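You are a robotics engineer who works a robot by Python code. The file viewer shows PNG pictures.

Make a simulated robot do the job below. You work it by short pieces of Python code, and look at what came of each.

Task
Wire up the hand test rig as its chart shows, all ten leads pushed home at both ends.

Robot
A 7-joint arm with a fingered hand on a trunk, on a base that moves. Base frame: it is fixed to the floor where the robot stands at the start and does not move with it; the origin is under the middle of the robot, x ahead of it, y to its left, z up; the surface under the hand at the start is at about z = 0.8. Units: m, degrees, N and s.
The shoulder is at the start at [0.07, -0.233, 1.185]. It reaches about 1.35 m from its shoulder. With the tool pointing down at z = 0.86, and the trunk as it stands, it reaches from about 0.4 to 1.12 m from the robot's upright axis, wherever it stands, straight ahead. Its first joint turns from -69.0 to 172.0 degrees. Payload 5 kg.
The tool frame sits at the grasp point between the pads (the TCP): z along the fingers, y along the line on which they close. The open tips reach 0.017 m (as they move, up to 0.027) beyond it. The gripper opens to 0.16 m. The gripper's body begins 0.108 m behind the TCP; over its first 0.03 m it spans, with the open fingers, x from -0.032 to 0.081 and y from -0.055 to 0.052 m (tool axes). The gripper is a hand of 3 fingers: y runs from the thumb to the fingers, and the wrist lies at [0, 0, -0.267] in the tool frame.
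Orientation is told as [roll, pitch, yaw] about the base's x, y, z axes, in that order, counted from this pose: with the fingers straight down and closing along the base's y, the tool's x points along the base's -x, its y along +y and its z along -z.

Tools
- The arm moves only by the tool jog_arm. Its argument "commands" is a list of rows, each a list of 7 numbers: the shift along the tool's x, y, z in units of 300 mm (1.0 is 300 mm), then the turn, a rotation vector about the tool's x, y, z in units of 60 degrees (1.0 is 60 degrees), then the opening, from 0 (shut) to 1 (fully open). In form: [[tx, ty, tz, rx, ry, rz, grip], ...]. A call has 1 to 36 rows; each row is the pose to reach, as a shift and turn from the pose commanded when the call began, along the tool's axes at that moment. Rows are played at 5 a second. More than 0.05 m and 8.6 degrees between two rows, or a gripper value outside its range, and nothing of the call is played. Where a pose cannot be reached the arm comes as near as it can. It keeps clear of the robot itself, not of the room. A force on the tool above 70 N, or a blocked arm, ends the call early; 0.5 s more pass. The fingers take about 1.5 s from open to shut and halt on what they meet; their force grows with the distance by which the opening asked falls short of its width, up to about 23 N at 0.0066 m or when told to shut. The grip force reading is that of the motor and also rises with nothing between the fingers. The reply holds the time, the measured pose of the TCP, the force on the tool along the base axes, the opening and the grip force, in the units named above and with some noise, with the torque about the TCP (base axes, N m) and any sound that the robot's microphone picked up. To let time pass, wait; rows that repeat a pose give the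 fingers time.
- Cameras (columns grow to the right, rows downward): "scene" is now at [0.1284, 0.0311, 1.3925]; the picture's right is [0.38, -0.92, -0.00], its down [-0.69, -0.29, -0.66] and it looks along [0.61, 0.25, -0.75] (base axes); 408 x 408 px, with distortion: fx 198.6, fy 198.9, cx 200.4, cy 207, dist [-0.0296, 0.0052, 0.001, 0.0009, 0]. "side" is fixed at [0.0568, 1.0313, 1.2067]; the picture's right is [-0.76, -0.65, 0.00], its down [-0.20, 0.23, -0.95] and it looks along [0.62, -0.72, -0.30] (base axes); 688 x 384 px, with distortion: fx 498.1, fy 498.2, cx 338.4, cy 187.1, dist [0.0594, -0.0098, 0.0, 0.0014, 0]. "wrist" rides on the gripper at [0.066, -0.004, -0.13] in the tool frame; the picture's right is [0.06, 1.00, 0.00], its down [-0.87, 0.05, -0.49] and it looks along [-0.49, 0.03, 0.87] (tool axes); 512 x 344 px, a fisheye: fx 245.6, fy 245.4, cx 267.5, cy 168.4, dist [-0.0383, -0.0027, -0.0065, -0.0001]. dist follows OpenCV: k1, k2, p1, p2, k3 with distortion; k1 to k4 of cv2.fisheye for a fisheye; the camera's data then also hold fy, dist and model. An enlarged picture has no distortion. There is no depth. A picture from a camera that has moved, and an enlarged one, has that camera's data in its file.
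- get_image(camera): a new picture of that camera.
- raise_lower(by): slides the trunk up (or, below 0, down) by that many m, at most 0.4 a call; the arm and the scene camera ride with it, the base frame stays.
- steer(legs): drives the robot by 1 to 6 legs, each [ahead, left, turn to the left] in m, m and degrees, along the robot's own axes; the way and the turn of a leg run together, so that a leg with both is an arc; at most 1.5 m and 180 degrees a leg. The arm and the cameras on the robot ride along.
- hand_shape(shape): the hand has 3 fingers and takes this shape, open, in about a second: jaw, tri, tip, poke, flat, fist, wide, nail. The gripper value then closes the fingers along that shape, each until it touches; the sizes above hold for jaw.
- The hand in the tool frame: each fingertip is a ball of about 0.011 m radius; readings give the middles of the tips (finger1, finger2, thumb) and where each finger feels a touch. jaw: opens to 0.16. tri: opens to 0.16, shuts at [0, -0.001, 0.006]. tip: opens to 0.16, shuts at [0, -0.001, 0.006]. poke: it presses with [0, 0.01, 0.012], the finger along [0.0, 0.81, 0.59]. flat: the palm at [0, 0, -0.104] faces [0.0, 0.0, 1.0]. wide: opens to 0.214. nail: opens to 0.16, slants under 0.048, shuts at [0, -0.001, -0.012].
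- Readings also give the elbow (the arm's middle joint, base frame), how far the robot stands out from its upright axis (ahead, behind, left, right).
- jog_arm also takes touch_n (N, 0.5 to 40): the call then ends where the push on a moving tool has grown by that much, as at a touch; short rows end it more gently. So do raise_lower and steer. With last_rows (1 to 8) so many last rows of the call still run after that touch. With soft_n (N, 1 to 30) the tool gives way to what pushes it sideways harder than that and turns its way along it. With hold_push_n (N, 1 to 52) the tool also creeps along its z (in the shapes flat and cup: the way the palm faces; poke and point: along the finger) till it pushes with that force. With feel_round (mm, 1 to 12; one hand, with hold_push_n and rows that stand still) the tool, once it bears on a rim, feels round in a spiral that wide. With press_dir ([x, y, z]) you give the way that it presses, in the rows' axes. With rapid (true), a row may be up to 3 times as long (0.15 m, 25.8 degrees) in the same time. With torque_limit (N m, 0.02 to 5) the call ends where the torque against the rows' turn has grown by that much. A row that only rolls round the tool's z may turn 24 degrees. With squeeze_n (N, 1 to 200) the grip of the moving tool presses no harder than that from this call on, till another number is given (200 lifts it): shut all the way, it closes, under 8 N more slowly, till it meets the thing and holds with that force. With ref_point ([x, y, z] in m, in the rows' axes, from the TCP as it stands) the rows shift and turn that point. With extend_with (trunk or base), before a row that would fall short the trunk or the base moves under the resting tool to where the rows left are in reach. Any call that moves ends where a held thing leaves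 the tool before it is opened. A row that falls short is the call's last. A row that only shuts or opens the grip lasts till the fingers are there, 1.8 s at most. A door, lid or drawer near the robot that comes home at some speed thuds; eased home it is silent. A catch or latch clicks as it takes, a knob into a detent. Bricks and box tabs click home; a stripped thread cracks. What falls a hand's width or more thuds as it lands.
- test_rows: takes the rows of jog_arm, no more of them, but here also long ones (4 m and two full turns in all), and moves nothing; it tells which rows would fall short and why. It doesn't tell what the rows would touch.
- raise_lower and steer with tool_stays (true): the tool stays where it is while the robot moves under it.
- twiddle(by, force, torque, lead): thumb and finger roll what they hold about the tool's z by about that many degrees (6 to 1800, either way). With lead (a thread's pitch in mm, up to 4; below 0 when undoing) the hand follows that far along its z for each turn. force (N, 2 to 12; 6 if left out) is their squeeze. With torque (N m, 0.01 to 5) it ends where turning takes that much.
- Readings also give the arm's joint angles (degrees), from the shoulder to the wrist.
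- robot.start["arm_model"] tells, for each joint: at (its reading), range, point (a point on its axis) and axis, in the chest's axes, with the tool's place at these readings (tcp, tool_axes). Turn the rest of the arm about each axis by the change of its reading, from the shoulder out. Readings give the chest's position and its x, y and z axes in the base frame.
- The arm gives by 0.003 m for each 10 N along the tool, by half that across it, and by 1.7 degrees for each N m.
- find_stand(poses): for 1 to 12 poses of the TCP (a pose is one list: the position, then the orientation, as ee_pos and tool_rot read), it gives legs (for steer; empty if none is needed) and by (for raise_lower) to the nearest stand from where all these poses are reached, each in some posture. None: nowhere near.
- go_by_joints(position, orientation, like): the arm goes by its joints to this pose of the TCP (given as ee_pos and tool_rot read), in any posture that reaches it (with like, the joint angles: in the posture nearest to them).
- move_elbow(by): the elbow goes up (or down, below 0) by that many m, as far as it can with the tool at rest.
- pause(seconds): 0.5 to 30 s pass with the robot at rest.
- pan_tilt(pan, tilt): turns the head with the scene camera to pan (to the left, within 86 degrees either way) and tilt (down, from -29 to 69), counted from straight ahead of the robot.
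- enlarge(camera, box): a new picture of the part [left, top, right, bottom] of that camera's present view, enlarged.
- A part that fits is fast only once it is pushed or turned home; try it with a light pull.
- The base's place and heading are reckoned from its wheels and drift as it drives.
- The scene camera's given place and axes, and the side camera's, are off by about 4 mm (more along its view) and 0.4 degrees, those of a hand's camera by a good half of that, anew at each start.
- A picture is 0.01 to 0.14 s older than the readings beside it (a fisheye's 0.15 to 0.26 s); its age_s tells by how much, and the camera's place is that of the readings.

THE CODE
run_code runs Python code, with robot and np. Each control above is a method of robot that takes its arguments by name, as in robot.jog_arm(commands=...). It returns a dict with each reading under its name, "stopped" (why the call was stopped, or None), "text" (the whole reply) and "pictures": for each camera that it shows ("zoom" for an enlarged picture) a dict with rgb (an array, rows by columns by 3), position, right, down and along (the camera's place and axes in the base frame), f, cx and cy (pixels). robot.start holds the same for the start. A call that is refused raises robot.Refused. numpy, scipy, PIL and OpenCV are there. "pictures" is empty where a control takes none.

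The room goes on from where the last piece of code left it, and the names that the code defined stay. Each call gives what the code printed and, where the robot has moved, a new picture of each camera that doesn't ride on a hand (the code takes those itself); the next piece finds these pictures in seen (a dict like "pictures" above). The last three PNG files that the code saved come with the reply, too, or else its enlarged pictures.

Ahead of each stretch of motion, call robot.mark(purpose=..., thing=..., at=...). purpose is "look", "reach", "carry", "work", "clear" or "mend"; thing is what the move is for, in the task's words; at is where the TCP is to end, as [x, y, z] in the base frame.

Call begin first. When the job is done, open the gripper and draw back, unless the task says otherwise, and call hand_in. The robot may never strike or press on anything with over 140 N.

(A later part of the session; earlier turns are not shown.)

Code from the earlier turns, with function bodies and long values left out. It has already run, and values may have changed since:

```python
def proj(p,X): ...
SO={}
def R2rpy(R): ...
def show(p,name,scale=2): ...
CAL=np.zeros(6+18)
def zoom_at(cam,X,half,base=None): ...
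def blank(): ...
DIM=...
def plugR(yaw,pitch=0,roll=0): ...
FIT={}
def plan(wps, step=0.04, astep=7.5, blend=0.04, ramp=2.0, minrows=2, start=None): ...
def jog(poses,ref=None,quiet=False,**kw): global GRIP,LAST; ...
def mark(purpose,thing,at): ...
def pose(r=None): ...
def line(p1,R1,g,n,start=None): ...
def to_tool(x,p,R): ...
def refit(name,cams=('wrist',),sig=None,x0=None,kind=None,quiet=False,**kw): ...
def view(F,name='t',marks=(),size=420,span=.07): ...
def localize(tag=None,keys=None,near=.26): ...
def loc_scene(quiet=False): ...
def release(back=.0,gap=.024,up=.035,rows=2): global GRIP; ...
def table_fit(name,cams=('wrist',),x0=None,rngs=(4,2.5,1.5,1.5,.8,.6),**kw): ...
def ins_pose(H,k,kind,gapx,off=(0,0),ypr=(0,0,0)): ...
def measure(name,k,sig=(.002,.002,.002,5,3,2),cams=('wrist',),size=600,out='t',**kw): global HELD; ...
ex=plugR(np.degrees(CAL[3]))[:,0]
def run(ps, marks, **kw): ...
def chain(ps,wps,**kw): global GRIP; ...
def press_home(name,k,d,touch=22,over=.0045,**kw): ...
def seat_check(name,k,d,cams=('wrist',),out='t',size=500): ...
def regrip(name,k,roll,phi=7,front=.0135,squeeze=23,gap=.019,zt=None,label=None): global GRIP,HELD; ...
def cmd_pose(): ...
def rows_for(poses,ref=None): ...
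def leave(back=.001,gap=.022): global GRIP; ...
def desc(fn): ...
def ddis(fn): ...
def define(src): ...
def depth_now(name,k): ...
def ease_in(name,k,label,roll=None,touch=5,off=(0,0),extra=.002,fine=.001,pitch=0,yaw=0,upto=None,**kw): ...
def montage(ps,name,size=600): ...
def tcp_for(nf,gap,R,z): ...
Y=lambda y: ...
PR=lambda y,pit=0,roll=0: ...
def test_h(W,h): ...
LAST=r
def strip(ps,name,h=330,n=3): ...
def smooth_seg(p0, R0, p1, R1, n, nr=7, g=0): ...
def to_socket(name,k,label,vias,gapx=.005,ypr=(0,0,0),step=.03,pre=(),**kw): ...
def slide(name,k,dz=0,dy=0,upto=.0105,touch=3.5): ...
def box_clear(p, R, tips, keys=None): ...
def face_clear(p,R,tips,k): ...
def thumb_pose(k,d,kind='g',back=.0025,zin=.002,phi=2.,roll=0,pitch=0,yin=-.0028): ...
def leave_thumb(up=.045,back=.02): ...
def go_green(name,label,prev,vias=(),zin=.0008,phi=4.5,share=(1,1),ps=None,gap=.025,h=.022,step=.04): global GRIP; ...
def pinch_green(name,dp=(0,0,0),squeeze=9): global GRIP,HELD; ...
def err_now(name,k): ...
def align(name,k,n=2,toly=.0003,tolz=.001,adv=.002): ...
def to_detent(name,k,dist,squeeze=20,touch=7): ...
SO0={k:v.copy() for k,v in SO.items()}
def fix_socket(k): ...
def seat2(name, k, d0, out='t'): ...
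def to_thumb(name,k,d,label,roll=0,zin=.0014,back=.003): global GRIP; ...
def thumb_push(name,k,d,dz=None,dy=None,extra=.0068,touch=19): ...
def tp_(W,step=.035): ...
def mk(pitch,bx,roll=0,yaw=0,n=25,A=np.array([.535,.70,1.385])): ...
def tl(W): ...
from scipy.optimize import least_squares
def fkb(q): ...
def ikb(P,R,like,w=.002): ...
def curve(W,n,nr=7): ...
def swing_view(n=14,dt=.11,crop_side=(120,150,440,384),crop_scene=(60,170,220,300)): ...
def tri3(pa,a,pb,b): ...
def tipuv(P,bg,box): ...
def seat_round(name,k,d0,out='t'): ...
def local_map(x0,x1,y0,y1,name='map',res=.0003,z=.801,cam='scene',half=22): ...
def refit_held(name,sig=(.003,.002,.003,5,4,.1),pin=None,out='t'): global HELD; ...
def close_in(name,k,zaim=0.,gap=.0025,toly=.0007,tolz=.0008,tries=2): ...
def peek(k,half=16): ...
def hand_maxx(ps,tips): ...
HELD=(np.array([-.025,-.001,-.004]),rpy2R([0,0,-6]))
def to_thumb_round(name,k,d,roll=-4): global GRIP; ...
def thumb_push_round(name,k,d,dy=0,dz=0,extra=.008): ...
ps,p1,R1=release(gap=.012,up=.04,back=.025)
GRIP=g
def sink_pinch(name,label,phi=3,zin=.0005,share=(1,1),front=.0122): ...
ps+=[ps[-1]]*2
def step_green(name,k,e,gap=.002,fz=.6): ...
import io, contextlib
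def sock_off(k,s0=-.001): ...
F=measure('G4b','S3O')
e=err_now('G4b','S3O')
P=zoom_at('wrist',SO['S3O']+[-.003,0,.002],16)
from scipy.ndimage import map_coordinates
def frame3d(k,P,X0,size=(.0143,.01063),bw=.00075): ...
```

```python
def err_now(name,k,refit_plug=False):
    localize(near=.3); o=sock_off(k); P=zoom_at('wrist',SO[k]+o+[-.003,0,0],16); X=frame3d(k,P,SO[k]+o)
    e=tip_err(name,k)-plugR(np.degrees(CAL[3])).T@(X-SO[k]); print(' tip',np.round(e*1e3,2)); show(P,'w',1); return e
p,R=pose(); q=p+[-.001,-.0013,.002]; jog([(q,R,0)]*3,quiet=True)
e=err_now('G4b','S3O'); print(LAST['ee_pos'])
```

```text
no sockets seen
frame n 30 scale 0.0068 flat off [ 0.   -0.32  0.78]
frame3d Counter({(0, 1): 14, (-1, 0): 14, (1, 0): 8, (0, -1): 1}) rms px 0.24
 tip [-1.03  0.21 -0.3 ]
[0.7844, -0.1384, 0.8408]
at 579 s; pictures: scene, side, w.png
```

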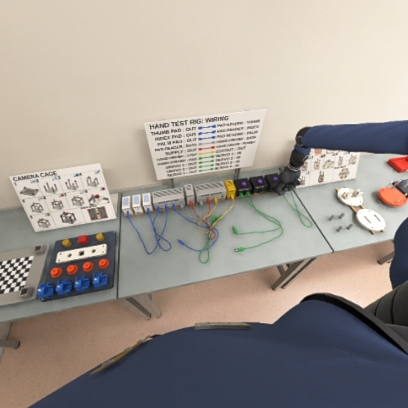

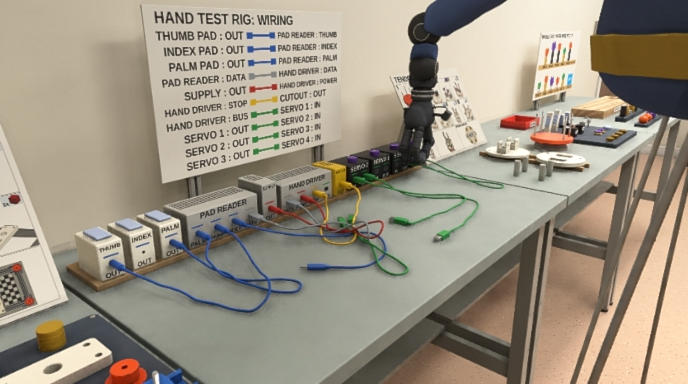

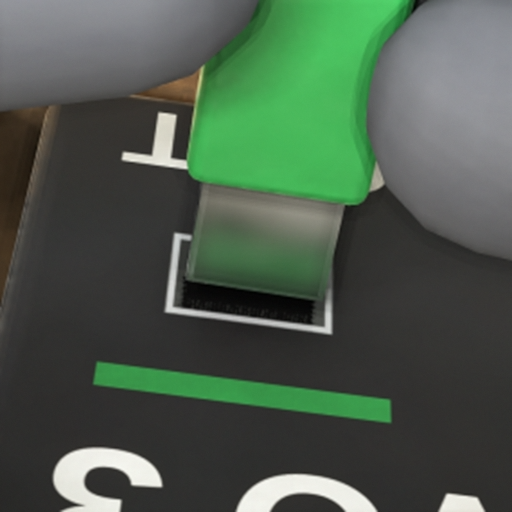

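```python
def slide_rel(dist,touch=4,step=.0015,**kw):
    p,R=pose(); n=int(np.ceil(dist/step)); return jog([(p+ex*dist*(i+1)/n,R,0) for i in range(n)],touch_n=touch,**kw)
r=slide_rel(.0095,touch=4.5,squeeze_n=16)
e=err_now('G4b','S3O')
```

```text
ee_pos: [0.7912, -0.138, 0.8395] | tool_rot: [0.0, -0.3, 6.2] | ft_force: [-1.0, -1.0, 0.0] | torque: [-0.03, -0.03, -0.07] | finger_gap: 0.0003 | grasp_force: 15.9 | fingertips: [[0.015, 0.002, -0.0163], [-0.0143, 0.0143, -0.0108], [0.0001, -0.0139, -0.0119]] | touch: [-, [-0.0101, 0.0078, -0.0025], [-0.0071, -0.0061, -0.0008]] | joint angles: [82.6, 55.1, -115.9, 70.7, -57.8, 5.6, 12.4] | joints allow a turn about the tool's z of: [170.0, -190.0] | stopped in row 7: the force on the tool changed by as much as was asked; the commanded pose now lies on the row's line, as far along as the tool got
no sockets seen
frame n 29 scale 0.0054 flat off [ 0.   -0.58  1.19]
frame3d Counter({(0, 1): 14, (-1, 0): 14, (1, 0): 7, (0, -1): 1}) rms px 0.23
 tip [ 5.6   0.82 -1.32]
at 581 s; pictures: scene, side, w.png
```

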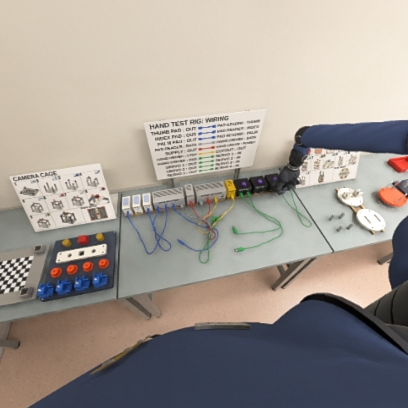

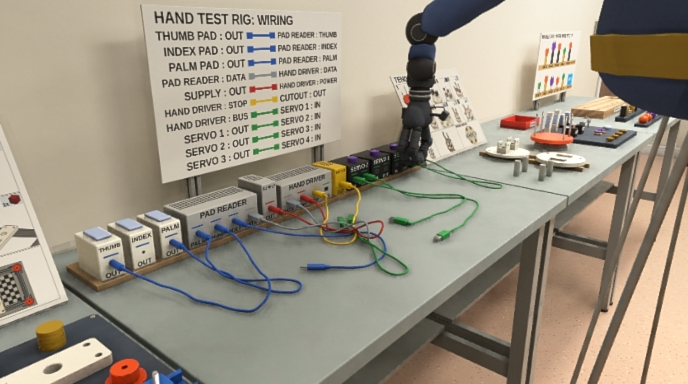

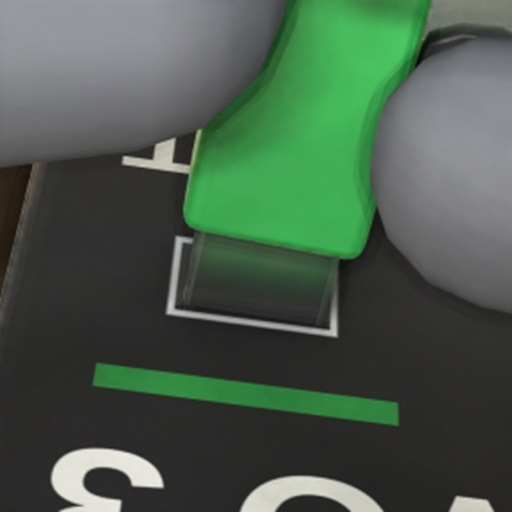

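```python
def fix_socket(k):
    SO[k]=SO0[k].copy(); localize(near=.3); o=sock_off(k); P=zoom_at('wrist',SO[k]+o+[-.003,0,0],16); SO[k]=frame3d(k,P,SO[k]+o); print('off',(SO[k]-SO0[k])*1e3)
r=to_detent('G4b','S3O',.006)
fix_socket('S3O'); d=seat2('G4b','S3O',.007)
```

```text
ee_pos: [0.7954, -0.1387, 0.8398] | tool_rot: [0.0, -0.3, 6.3] | ft_force: [0.6, -1.8, 0.2] | torque: [-0.04, 0.02, 0.01] | finger_gap: 0.0 | grasp_force: 19.8 | fingertips: [[0.016, 0.0008, -0.0158], [-0.0153, 0.0147, -0.0096], [0.0001, -0.0139, -0.0119]] | touch: [-, [-0.0107, 0.0083, -0.0009], [-0.0061, -0.006, -0.0016]] | joint angles: [82.5, 54.8, -115.8, 70.2, -57.9, 5.7, 12.2] | joints allow a turn about the tool's z of: [170.0, -190.0] | stopped in row 4: the force on the tool changed by as much as was asked; the commanded pose now lies on the row's line, as far along as the tool got
no sockets seen
frame n 28 scale 0.0088 flat off [-0.    0.39  2.92]
frame3d Counter({(0, 1): 14, (-1, 0): 14, (1, 0): 4, (0, -1): 1}) rms px 0.27
off [-0.945   0.2972  4.1363]
depth 5.3 in tool [-23.2362  -4.1968  -1.6892] ypr [-3.9803 -0.3437  0.6254] rms 0.12 [(0, 0, 17)]
at 583 s; pictures: scene, side, t.png
```

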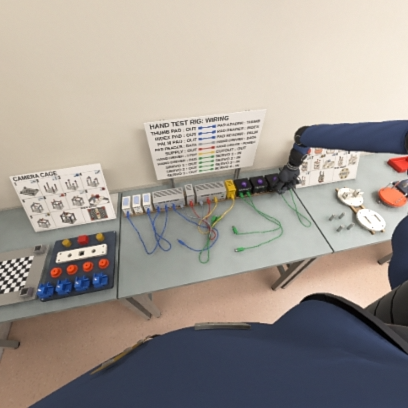

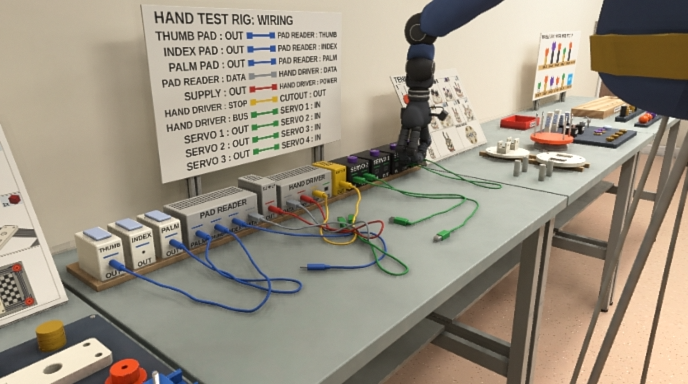

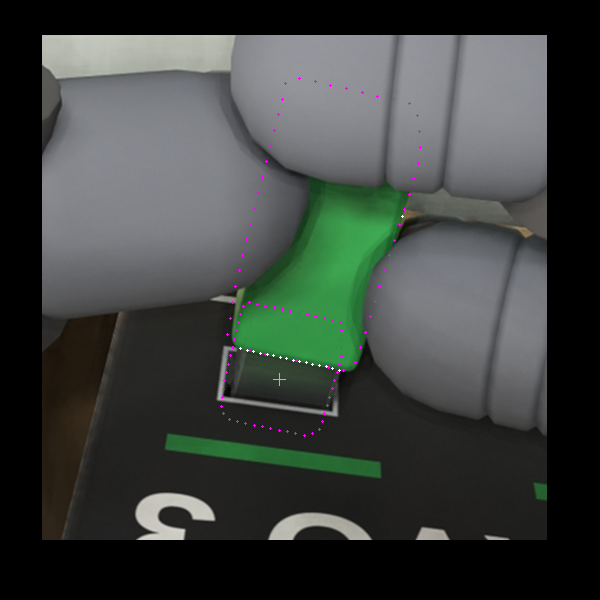

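```python
p,R=pose(); o=np.array([0,-.0016,.0012])
r=jog([(p+o,R,0),(p+o+ex*.0015,R,0),(p+o+ex*.003,R,0),(p+o+ex*.0045,R,0),(p+o+ex*.0045,R,0)],touch_n=8)
fix_socket('S3O'); d=seat2('G4b','S3O',.007)
```

```text
ee_pos: [0.7962, -0.1387, 0.8409] | tool_rot: [-0.1, -0.1, 6.4] | ft_force: [-5.7, 1.7, -0.6] | torque: [0.01, 0.01, 0.09] | finger_gap: 0.0 | grasp_force: 20.0 | fingertips: [[0.016, 0.0008, -0.0158], [-0.0158, 0.0164, -0.0098], [-0.0006, -0.0135, -0.0127]] | touch: [-, [-0.0097, 0.0083, -0.0017], [-0.0052, -0.0058, -0.0014]] | joint angles: [82.5, 54.5, -115.8, 69.6, -58.2, 6.1, 11.7] | joints allow a turn about the tool's z of: [170.0, -190.0]
no sockets seen
frame n 29 scale 0.0055 flat off [ 0.   -0.78  1.66]
frame3d Counter({(0, 1): 14, (-1, 0): 14, (1, 0): 7}) rms px 0.16
off [-0.5524 -0.8452  2.382 ]
depth 6.3 in tool [-23.7641  -2.9412  -0.4473] ypr [-1.8691  0.3988  1.1603] rms 0.17 [(0, 0, 19)]
at 584 s; pictures: scene, side, t.png
```

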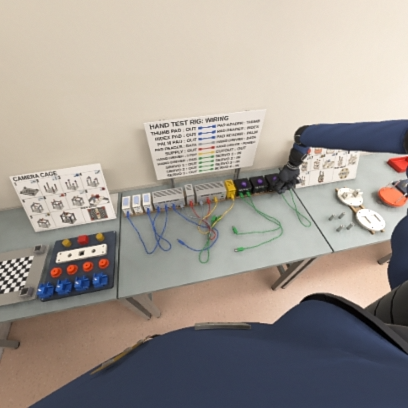

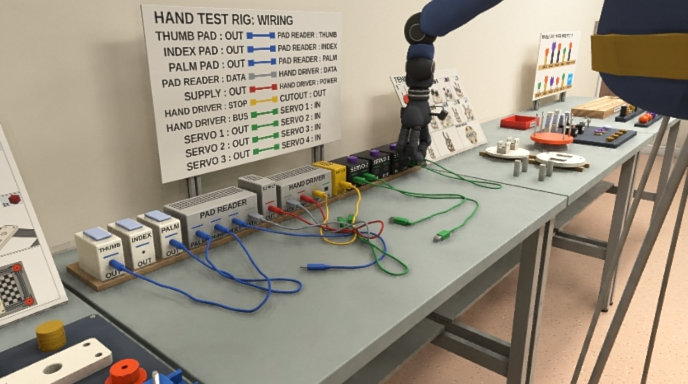

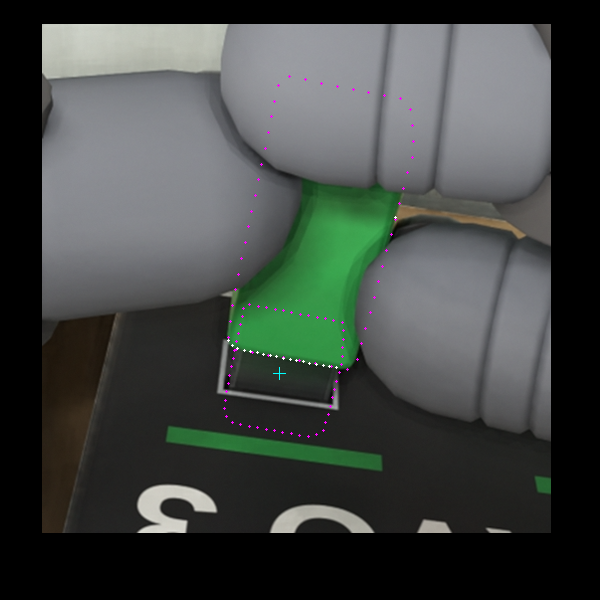

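```python
r=to_thumb('G4b','S3O',d,'green lead 3, second plug',back=.0035)
fix_socket('S3O'); d=seat2('G4b','S3O',d)
```

```text
{'S4I': 11.5} {'S4I': 7.9}
  ee_pos: [0.7817, -0.1354, 0.8436] | tool_rot: [-0.1, -0.3, 0.0] | ft_force: [-0.2, 0.3, -0.3] | torque: [0.0, 0.0, -0.02] | finger_gap: 0.0119 | grasp_force: 0.1 | fingertips: [[0.0152, 0.0165, -0.0117], [-0.015, 0.0167, -0.0122], [0.0, -0.019, -0.013]] | joint angles: [81.9, 56.4, -113.9, 72.8, -58.9, 3.9, 18.8] | joints allow a turn about the tool's z of: [160.0, -200.0]
no sockets seen
frame n 24 scale -0.0101 flat off [-0.    0.03  0.62]
frame3d Counter({(0, 1): 14, (-1, 0): 9, (1, 0): 4}) rms px 0.23
off [-1.8598 -0.1026  2.6767]
depth 6.8 in tool [-37.7608  -5.4706   2.6192] ypr [-2.1012 -1.086  -0.3326] rms 0.26 [(0, 0, 70)]
at 586 s; pictures: scene, side, t.png
```

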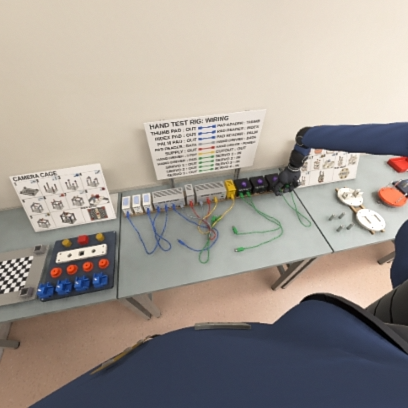

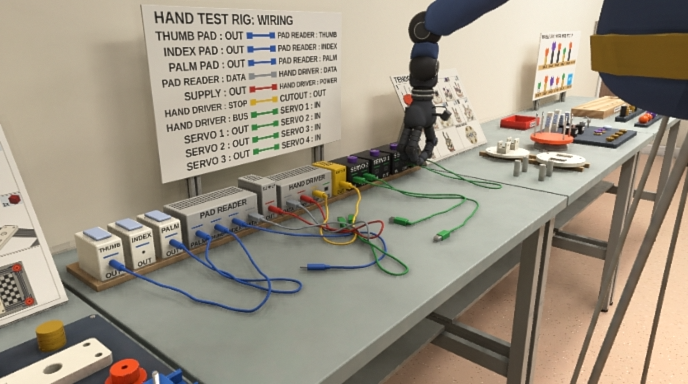

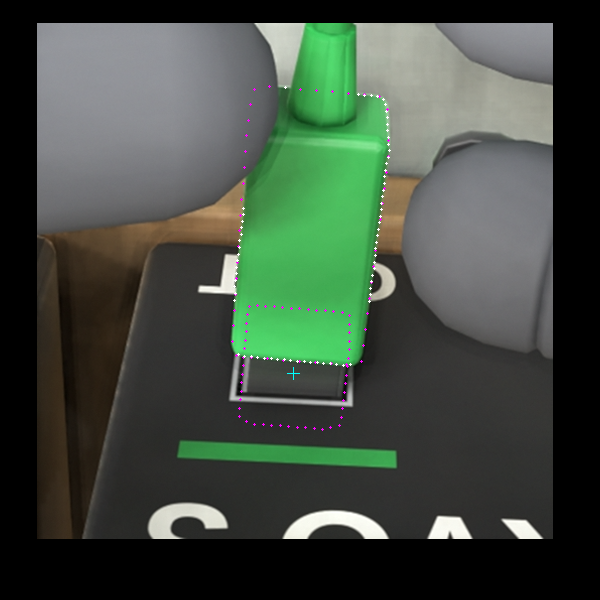

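```python
def thumb_state(name):
    p,R=pose(); x=FIT[name]['x']; rear=x[:3]-plugR(*x[3:])[:,0]*DIM['g']['L']; h=R.T@(rear-p); th=np.array(LAST['fingertips'][2])
    return -h[0]-.0065,(th[2]+.0113)-(h[2]-.00605),h[1]-(th[1]+.008)
def thumb_go(name,k,d,extra=.008):
    for i in range(2):
        gap,ov,side=thumb_state(name); print('gap %.1f overlap %.1f side %.1f'%(gap*1e3,ov*1e3,side*1e3))
        if gap>0 and .0018<ov<.0052 and .0012<side<.0046: return thumb_push(name,k,d,extra=extra)
        if i==1: break
        p,R=pose(); q=p+[min(0,gap-.0025),side-.0033,ov-.0033]; jog([(q,R,GRIP)]*3,quiet=True); fix_socket(k); d=seat2(name,k,d)
    print('not pushed'); return False
ok=thumb_go('G4b','S3O',d); print(ok)
```

```text
gap 1.9 overlap 2.4 side 6.6
no sockets seen
frame n 25 scale -0.0222 flat off [-0.    0.12  1.87]
frame3d Counter({(0, 1): 14, (-1, 0): 5, (1, 0): 4}) rms px 0.09
off [-0.7721 -0.0378  2.6055]
depth 7.0 in tool [-39.0355  -8.2199   1.8297] ypr [-2.1502 -0.4605 -0.3942] rms 0.23 [(0, 0, 68)]
gap 3.2 overlap 2.9 side 4.0
gap 3.2 overlap 2.9 side 4.0 -> dz -0.4 dy 1.0 tot 16.7
  ee_pos: [0.7915, -0.132, 0.8415] | tool_rot: [-0.1, 0.1, -0.4] | ft_force: [-14.6, -1.3, 1.2] | torque: [0.0, -0.04, -0.19] | finger_gap: 0.0126 | grasp_force: 0.1 | fingertips: [[0.0152, 0.0165, -0.0117], [-0.015, 0.0167, -0.0122], [0.0001, -0.0186, -0.013]] | touch: [-, -, [-0.0075, -0.0109, -0.0022]] | joint angles: [81.4, 54.9, -113.6, 70.6, -59.4, 4.6, 18.7] | joints allow a turn about the tool's z of: [160.0, -200.0] | heard: snap
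no sockets seen
True
at 588 s; pictures: scene, side, t.png, w.png
```

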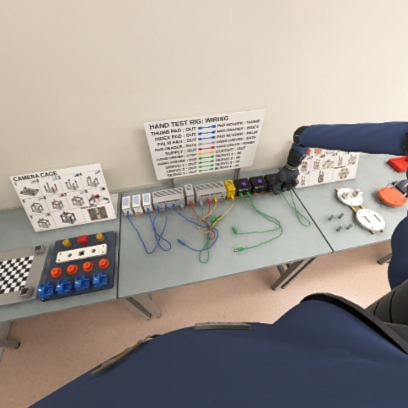

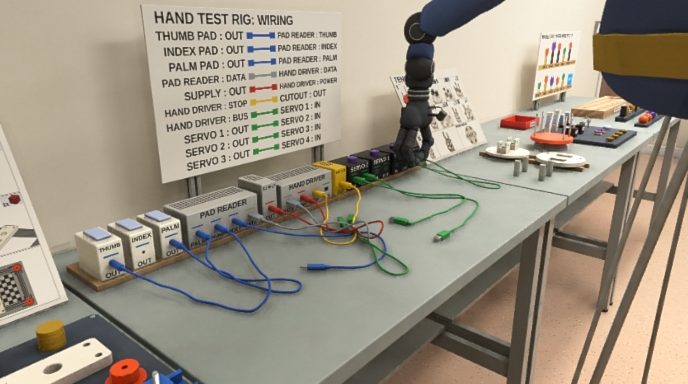

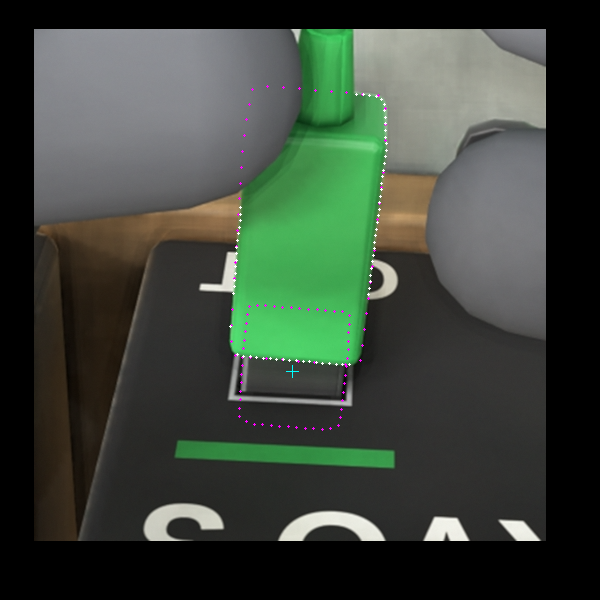

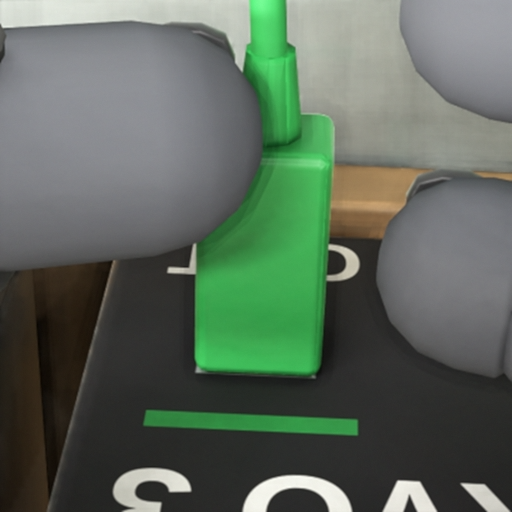

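```python
p,R=pose(); r=jog([(p+ex*s,R,GRIP) for s in (.0015,.003,.003)],touch_n=9)
P=zoom_at('wrist',SO['S3O']-ex*.015,45); show(P,'w',1)
SO['S3O']=SO0['S3O'].copy(); SO['S4I']=SO0['S4I'].copy()
loc_scene(); local_map(.44,.80,-.14,.34,name='map',res=.00045)
```

```text
ee_pos: [0.7915, -0.1319, 0.8413] | tool_rot: [-0.1, 0.0, -0.4] | ft_force: [-11.7, -2.0, 2.6] | torque: [0.0, -0.04, -0.17] | finger_gap: 0.0126 | grasp_force: 0.0 | fingertips: [[0.0152, 0.0165, -0.0117], [-0.015, 0.0167, -0.0122], [0.0001, -0.0186, -0.013]] | touch: [-, -, [-0.0076, -0.0124, -0.0022]] | joint angles: [81.4, 55.0, -113.6, 70.8, -59.3, 4.4, 18.7] | joints allow a turn about the tool's z of: [160.0, -200.0]
scene loc 2 [-0.1 -0.   0.1] [-0.01 -0.01 -0.01] res 0.02
at 589 s; pictures: scene, side, w.png, map.png
```

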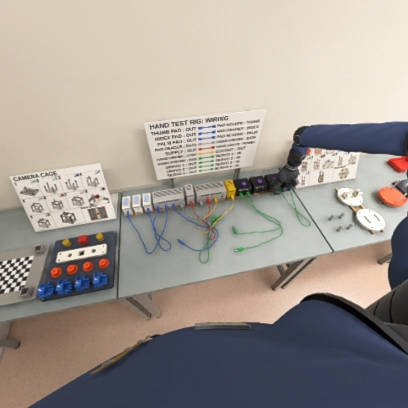

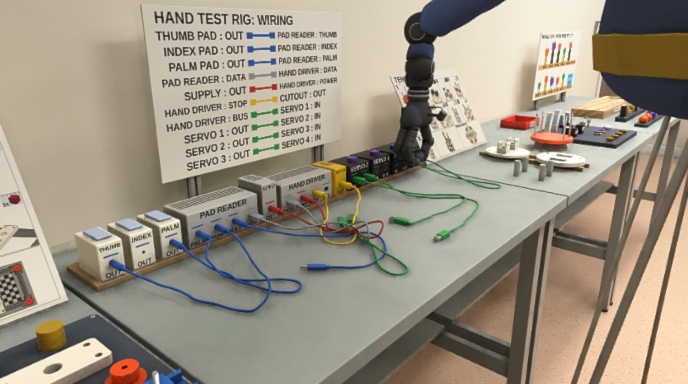

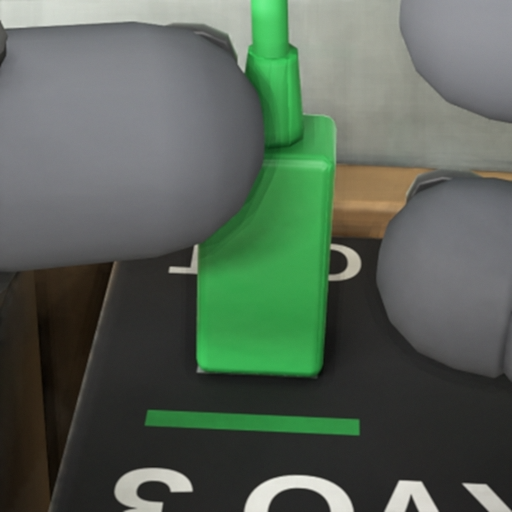

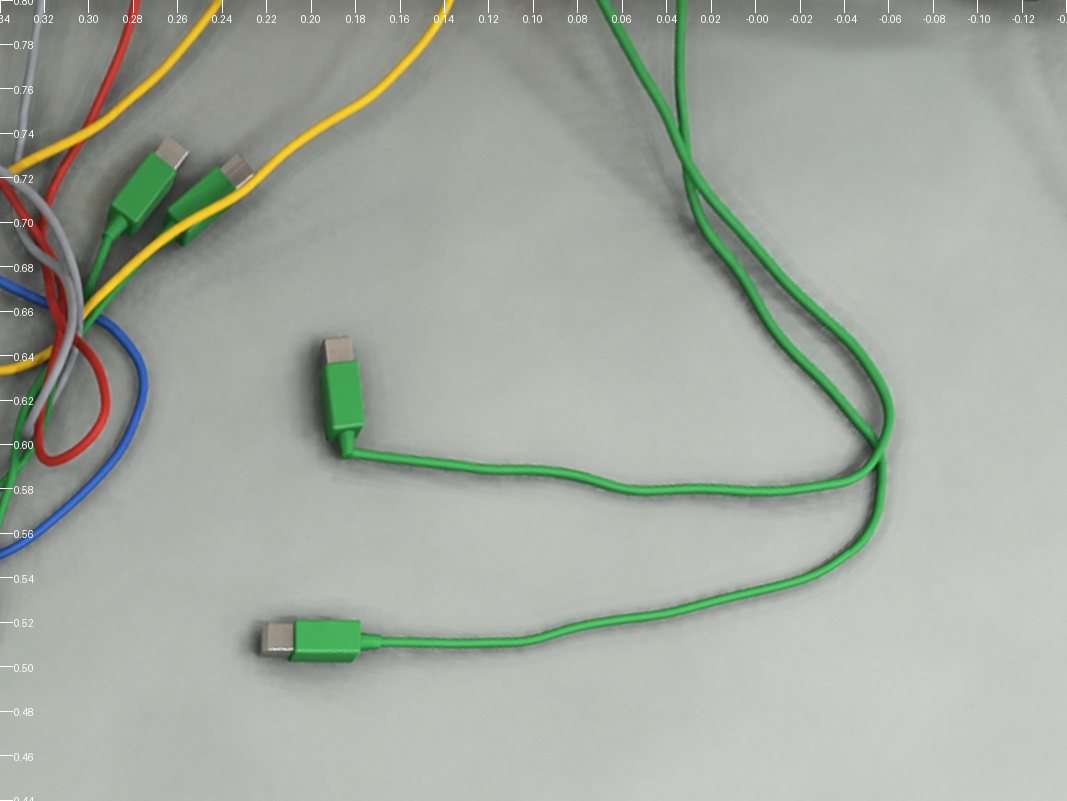

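```python
F=table_fit('G2a',cams=('scene','side'),x0=FIT['G2a']['x']); print(F['n']); assert len(F['n'])>0
def leave_thumb(up=.045,back=.02):
    p,R=pose(); return [(p-ex*.002,R,GRIP),(p-ex*.006+[0,-.001,.003],R,GRIP),(p-ex*.010+[0,-.001,.014],R,GRIP)],p-ex*back+[0,0,up],R
def hover_green(name,label,prev,vias,ps,phi=4,gap=.025,h=.02,step=.045):
    global GRIP
    pg,Rg=gpose(FIT[name]['x'],zin=.0008,phi=phi); g=gap/.16; n0=len(ps)
    W=[(np.array(q,float),R if R is not None else Rg,g) for q,R in vias]+[(pg+[0,0,h+.03],Rg,g),(pg+[0,0,h],Rg,g)]
    ps=chain(ps,W,step=step,blend=.03,astep=8.3); ps+=[ps[-1]]
    t=robot.test_rows(commands=rows_for(ps))['text'].split('fingertips')[0]; print(len(ps),t); assert 'every' in t
    r=run(ps,{0:('clear',prev,ps[n0][0]),n0:('reach',label,pg)}); GRIP=g
    localize(near=.2); F=table_fit(name,cams=('wrist',),x0=FIT[name]['x']); print(to_tool(F['x'],*pose())[0]*1e3); view(F,'t',size=500); return F
ps,p1,R1=leave_thumb(back=.03)
F=hover_green('G2a','green lead 1, second plug','green lead 3, second plug',[(p1,R1),([.60,.06,.90],Y(60))],ps)
```

```text
G2a x [0.5082 0.4624 0.8052] ypr [-102.6    0.     0. ] sd [6.  6.  0.2 8.  0.1 0.2] n [] rms 9.00 dims [29.4 14.8 12.1] pl 12.5
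[]
Traceback (most recent call last):
  File "code306", line 1, in <module>
    F=table_fit('G2a',cams=('scene','side'),x0=FIT['G2a']['x']); print(F['n']); assert len(F['n'])>0
                                                                                       ^^^^^^^^^^^^^
AssertionError
at 589 s; pictures: 4908_zoom.png, 4910_zoom.png
```

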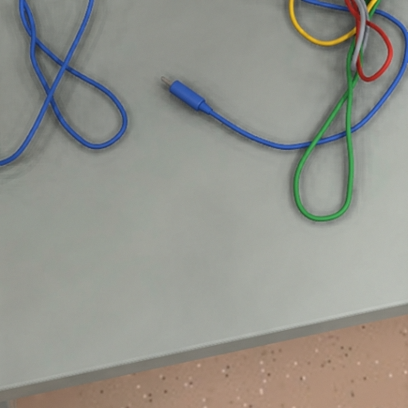

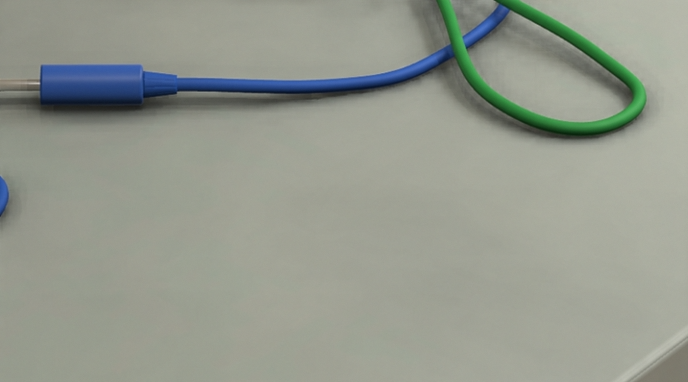

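```python
F=table_fit('G2a',cams=('scene','side'),x0=np.array([.509,.209,.8046,90,0,0])); print(F['n']); assert len(F['n'])>0
def leave_thumb(up=.045,back=.02):
    p,R=pose(); return [(p-ex*.002,R,GRIP),(p-ex*.006+[0,-.001,.003],R,GRIP),(p-ex*.010+[0,-.001,.014],R,GRIP)],p-ex*back+[0,0,up],R
def hover_green(name,label,prev,vias,ps,phi=4,gap=.025,h=.02,step=.045):
    global GRIP
    pg,Rg=gpose(FIT[name]['x'],zin=.0008,phi=phi); g=gap/.16; n0=len(ps)
    W=[(np.array(q,float),R if R is not None else Rg,g) for q,R in vias]+[(pg+[0,0,h+.03],Rg,g),(pg+[0,0,h],Rg,g)]
    ps=chain(ps,W,step=step,blend=.03,astep=8.3); ps+=[ps[-1]]
    t=robot.test_rows(commands=rows_for(ps))['text'].split('fingertips')[0]; print(len(ps),t); assert 'every' in t
    r=run(ps,{0:('clear',prev,ps[n0][0]),n0:('reach',label,pg)}); GRIP=g
    localize(near=.2); F=table_fit(name,cams=('wrist',),x0=FIT[name]['x']); print(to_tool(F['x'],*pose())[0]*1e3); view(F,'t',size=500); return F
ps,p1,R1=leave_thumb(back=.03)
F=hover_green('G2a','green lead 1, second plug','green lead 3, second plug',[(p1,R1),([.60,.06,.90],Y(60))],ps)
```

```text
G2a x [0.5107 0.2096 0.8041] ypr [88.9  0.   0.1] sd [0.14 0.14 0.11 0.38 0.1  0.2 ] n [(0, 0, 111), (1, 0, 85)] rms 0.43 dims [29.4 14.8 12.1] pl 12.5
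[(0, 0, 111), (1, 0, 85)]
19 every row is in reach

at [0.5104, 0.183, 0.8268] [0.0, -0.2, 93.1] [0.4, -0.7, 0.1] [82.5, 53.3, -124.2, 121.5, -56.3, -23.9, -30.7] [[0.0156, 0.0224, -0.0119], [-0.0149, 0.0232, -0.0105], [-0.0001, -0.024, -0.0133]]
no sockets seen
G2a x [0.5136 0.2108 0.8051] ypr [89.3 -0.   0. ] sd [0.04 0.09 0.15 0.12 0.1  0.19] n [(0, 0, 109)] rms 0.32 dims [29.4 14.8 12.1] pl 12.5
[-28.191   -5.3599  21.9417]
at 595 s; pictures: scene, side, t.png
```

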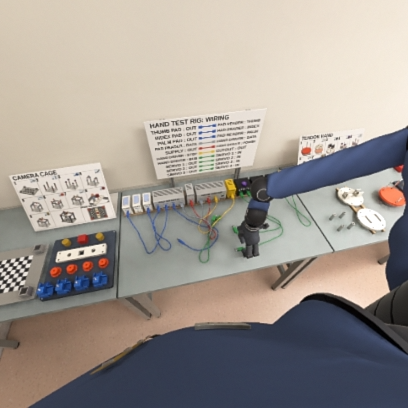

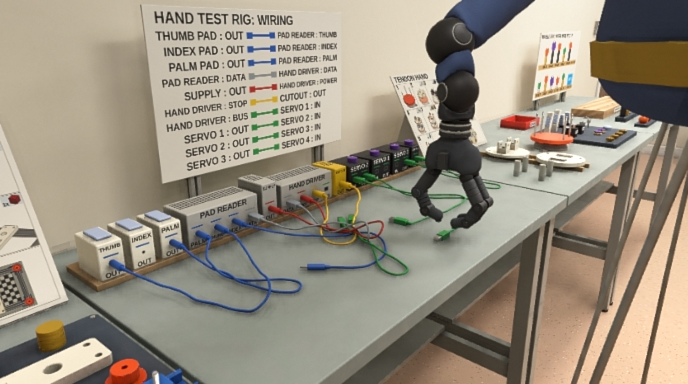

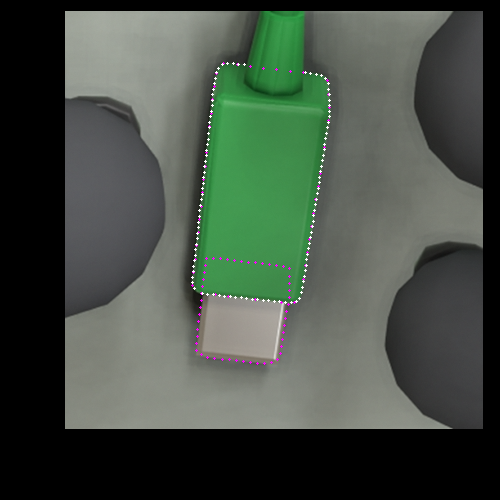

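```python
import inspect
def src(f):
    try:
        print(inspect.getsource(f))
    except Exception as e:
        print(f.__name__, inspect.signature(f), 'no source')
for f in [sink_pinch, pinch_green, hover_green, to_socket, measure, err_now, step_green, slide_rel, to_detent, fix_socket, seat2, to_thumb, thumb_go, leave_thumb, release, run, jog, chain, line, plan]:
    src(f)
blank()
```

```text
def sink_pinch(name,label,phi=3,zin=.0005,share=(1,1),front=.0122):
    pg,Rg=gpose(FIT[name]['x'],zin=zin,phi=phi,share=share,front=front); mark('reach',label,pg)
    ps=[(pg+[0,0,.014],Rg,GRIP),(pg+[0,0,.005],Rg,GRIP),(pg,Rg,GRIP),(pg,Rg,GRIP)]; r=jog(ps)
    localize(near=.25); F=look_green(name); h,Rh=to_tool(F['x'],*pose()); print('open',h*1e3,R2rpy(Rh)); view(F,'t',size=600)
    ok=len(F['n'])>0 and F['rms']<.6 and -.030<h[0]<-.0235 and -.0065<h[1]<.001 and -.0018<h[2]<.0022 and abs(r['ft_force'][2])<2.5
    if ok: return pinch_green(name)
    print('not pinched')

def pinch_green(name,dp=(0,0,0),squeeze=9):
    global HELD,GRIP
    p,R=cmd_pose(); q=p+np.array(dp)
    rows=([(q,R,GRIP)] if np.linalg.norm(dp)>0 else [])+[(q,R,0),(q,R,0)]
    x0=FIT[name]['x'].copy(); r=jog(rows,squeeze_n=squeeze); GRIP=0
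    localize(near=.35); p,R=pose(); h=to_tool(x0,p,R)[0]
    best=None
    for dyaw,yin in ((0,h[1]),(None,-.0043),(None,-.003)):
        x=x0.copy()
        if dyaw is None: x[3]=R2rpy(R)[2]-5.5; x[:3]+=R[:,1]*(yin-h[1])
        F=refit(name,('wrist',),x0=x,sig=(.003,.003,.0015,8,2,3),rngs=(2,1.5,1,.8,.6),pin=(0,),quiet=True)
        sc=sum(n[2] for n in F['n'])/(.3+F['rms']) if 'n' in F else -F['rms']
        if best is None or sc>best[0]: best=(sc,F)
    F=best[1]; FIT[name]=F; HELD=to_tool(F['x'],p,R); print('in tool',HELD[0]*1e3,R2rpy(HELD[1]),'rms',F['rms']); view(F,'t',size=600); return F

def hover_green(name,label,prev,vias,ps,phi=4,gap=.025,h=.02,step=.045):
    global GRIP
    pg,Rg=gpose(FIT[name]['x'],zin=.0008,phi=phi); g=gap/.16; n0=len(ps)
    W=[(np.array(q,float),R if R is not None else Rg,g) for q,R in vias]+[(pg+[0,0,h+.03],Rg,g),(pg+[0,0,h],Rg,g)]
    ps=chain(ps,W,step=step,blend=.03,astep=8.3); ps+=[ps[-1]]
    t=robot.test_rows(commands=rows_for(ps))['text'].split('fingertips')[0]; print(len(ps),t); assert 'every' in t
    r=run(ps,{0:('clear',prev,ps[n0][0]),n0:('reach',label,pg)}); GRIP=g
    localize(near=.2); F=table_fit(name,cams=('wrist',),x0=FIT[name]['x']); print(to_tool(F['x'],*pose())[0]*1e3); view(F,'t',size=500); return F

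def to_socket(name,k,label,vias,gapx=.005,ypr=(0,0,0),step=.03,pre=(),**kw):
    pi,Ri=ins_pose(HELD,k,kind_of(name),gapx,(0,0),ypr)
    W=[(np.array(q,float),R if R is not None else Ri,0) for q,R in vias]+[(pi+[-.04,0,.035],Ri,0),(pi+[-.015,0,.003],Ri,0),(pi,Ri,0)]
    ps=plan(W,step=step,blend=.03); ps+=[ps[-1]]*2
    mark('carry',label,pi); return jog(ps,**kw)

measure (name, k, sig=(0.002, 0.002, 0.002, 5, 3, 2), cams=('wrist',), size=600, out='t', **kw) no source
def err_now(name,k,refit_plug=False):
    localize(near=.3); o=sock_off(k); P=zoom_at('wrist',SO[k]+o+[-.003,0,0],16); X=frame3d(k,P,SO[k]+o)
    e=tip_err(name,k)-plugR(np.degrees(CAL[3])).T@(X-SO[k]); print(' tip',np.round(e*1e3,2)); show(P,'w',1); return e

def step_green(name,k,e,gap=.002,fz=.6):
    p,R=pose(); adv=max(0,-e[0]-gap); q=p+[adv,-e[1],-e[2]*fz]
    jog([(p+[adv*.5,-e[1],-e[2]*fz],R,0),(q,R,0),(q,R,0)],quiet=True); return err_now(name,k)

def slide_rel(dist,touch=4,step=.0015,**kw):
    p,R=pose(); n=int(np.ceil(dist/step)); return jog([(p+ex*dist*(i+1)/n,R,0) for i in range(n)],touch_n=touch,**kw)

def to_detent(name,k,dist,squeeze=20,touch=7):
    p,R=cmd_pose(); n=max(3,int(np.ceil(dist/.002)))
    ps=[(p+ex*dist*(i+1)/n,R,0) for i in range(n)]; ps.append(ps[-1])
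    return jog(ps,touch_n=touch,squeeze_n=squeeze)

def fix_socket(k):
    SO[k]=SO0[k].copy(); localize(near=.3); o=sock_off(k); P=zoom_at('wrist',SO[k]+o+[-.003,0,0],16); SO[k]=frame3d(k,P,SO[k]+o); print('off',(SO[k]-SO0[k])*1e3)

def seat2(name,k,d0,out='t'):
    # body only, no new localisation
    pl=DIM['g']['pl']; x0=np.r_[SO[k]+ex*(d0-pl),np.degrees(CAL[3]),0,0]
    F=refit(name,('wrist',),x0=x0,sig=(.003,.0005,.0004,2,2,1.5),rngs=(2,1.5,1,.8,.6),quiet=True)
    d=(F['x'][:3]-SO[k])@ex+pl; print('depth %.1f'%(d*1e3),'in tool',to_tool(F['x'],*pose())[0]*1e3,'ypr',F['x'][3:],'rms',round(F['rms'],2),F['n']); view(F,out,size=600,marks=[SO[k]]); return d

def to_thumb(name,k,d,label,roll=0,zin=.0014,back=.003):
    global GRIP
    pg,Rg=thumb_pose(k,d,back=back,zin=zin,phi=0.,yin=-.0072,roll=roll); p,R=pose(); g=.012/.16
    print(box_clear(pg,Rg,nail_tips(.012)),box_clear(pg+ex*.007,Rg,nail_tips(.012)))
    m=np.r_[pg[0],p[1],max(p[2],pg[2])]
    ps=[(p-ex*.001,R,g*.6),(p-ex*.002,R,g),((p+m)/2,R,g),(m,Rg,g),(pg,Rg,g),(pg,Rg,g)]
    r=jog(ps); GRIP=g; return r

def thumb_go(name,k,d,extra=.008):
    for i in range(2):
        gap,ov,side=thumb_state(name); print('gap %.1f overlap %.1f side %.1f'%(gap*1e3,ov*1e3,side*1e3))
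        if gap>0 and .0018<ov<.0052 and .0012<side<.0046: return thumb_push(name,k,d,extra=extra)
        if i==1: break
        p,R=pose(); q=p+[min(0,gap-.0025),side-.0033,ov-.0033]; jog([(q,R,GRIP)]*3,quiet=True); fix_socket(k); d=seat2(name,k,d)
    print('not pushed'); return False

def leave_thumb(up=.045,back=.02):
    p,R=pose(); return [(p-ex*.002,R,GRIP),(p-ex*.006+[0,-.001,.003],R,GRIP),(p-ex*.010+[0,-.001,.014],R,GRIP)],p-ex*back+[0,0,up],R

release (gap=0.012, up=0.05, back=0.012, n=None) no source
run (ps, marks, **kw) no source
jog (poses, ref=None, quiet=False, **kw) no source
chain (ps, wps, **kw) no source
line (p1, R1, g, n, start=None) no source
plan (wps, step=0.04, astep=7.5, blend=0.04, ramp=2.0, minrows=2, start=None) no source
at 595 s; pictures: z.png
```

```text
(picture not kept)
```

```python
F=sink_pinch('G2a','green lead 1, second plug',phi=4,zin=.0012)
```

```text
ee_pos: [0.5113, 0.185, 0.8049] | tool_rot: [0.1, -0.2, 93.1] | ft_force: [0.1, 1.0, -0.1] | torque: [0.0, 0.0, -0.05] | finger_gap: 0.0228 | grasp_force: 0.1 | fingertips: [[0.0156, 0.0224, -0.0119], [-0.0149, 0.0232, -0.0105], [-0.0001, -0.024, -0.0133]] | joint angles: [80.5, 52.4, -124.2, 119.4, -54.7, -24.5, -32.0] | joints allow a turn about the tool's z of: [210.0, -140.0]
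no sockets seen
G2a x [0.5128 0.2103 0.8016] ypr [89.2 -0.1 -0. ] sd [0.04 0.15 0.22 0.13 0.1  0.1 ] n [(0, 0, 75), (0, 1, 30)] rms 0.34 dims [29.4 14.8 12.1] pl 12.5
open [-26.3241  -2.0431   3.5389] [0.0979 0.2085 3.9434]
not pinched
at 596 s; pictures: scene, side, t.png
```

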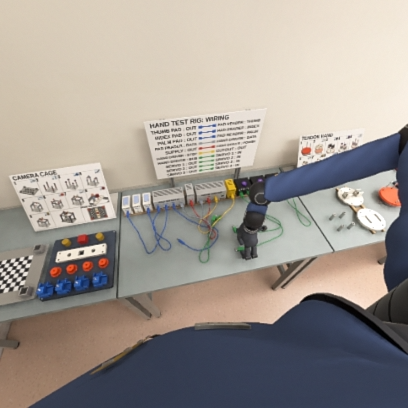

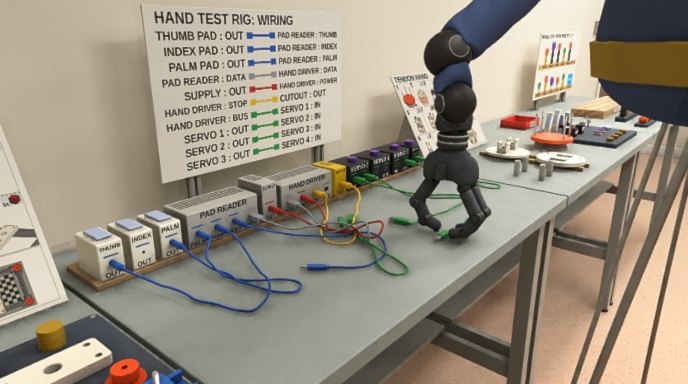

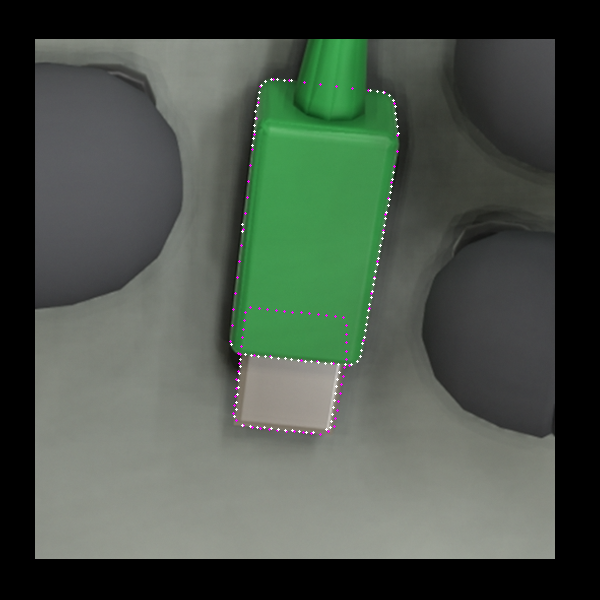

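```python
F=pinch_green('G2a',dp=(0,0,-.0018)); print(LAST.get('ft_force') if isinstance(LAST,dict) else None)
```

```text
ee_pos: [0.5122, 0.1855, 0.8044] | tool_rot: [0.0, -0.2, 93.2] | ft_force: [-0.4, -0.8, 0.1] | mean force: [-0.38, 0.02, 0.3] | torque: [-0.01, 0.04, -0.02] | finger_gap: 0.0085 | grasp_force: 8.6 | fingertips: [[0.0145, 0.011, -0.012], [-0.0146, 0.0161, -0.0127], [-0.0005, -0.0172, -0.0142]] | touch: [[0.0091, 0.004, -0.003], [-0.0161, 0.0065, -0.0077], [-0.0013, -0.0076, -0.0085]] | joint angles: [80.3, 52.4, -124.1, 119.3, -54.5, -24.6, -32.1] | joints allow a turn about the tool's z of: [210.0, -140.0]
no sockets seen
in tool [-26.3265  -3.4983  -1.6165] [-0.1242  3.3708  2.4946] rms 0.4362072465843654
[-0.4, -0.8, 0.1]
at 597 s; pictures: scene, side, t.png
```

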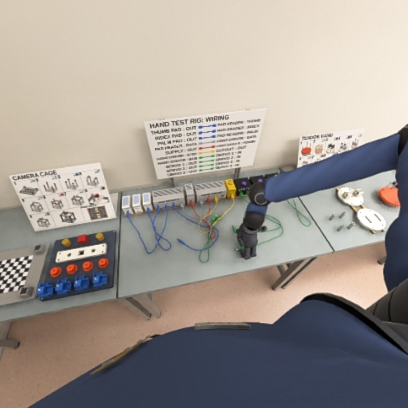

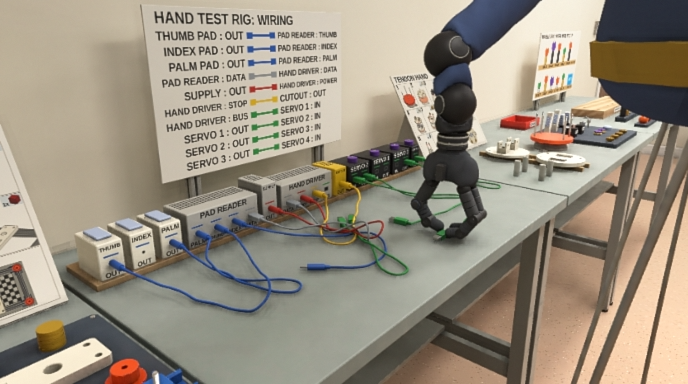

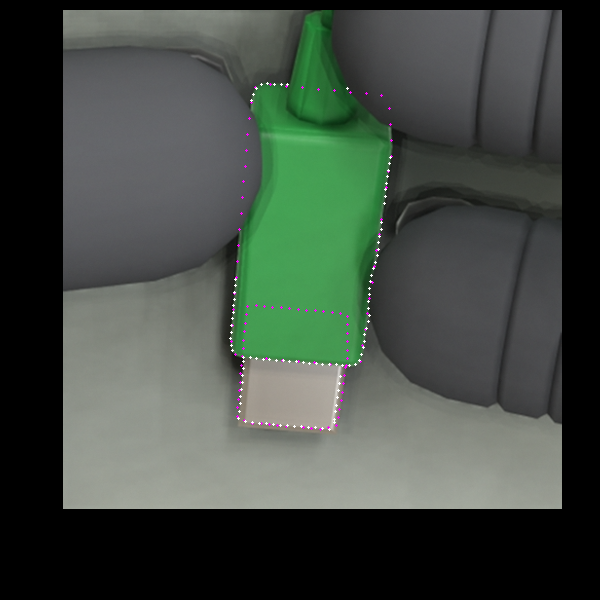

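```python
p,R=pose()
for dz in (-.002,0,.003):
    x=FIT['G2a']['x'].copy(); x[2]-=dz; x[4]=0
    F=refit('G2a',('wrist',),x0=x,sig=(.003,.003,.003,8,3,3),rngs=(2,1.5,1,.8,.6),quiet=True)
    h,Rh=to_tool(F['x'],p,R); print(h*1e3,R2rpy(Rh),F['rms'],F['n'])
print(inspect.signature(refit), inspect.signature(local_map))
local_map(.42,.86,-.35,.35,'m',.0006)
```

```text
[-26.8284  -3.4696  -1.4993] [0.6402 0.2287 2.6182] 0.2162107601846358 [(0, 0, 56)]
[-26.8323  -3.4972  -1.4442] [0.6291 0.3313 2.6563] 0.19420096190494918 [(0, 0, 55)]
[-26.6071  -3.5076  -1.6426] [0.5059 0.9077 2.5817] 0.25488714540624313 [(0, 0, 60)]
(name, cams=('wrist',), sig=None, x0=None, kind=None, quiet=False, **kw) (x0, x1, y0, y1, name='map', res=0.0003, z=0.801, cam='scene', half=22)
at 597 s; pictures: m.png
```

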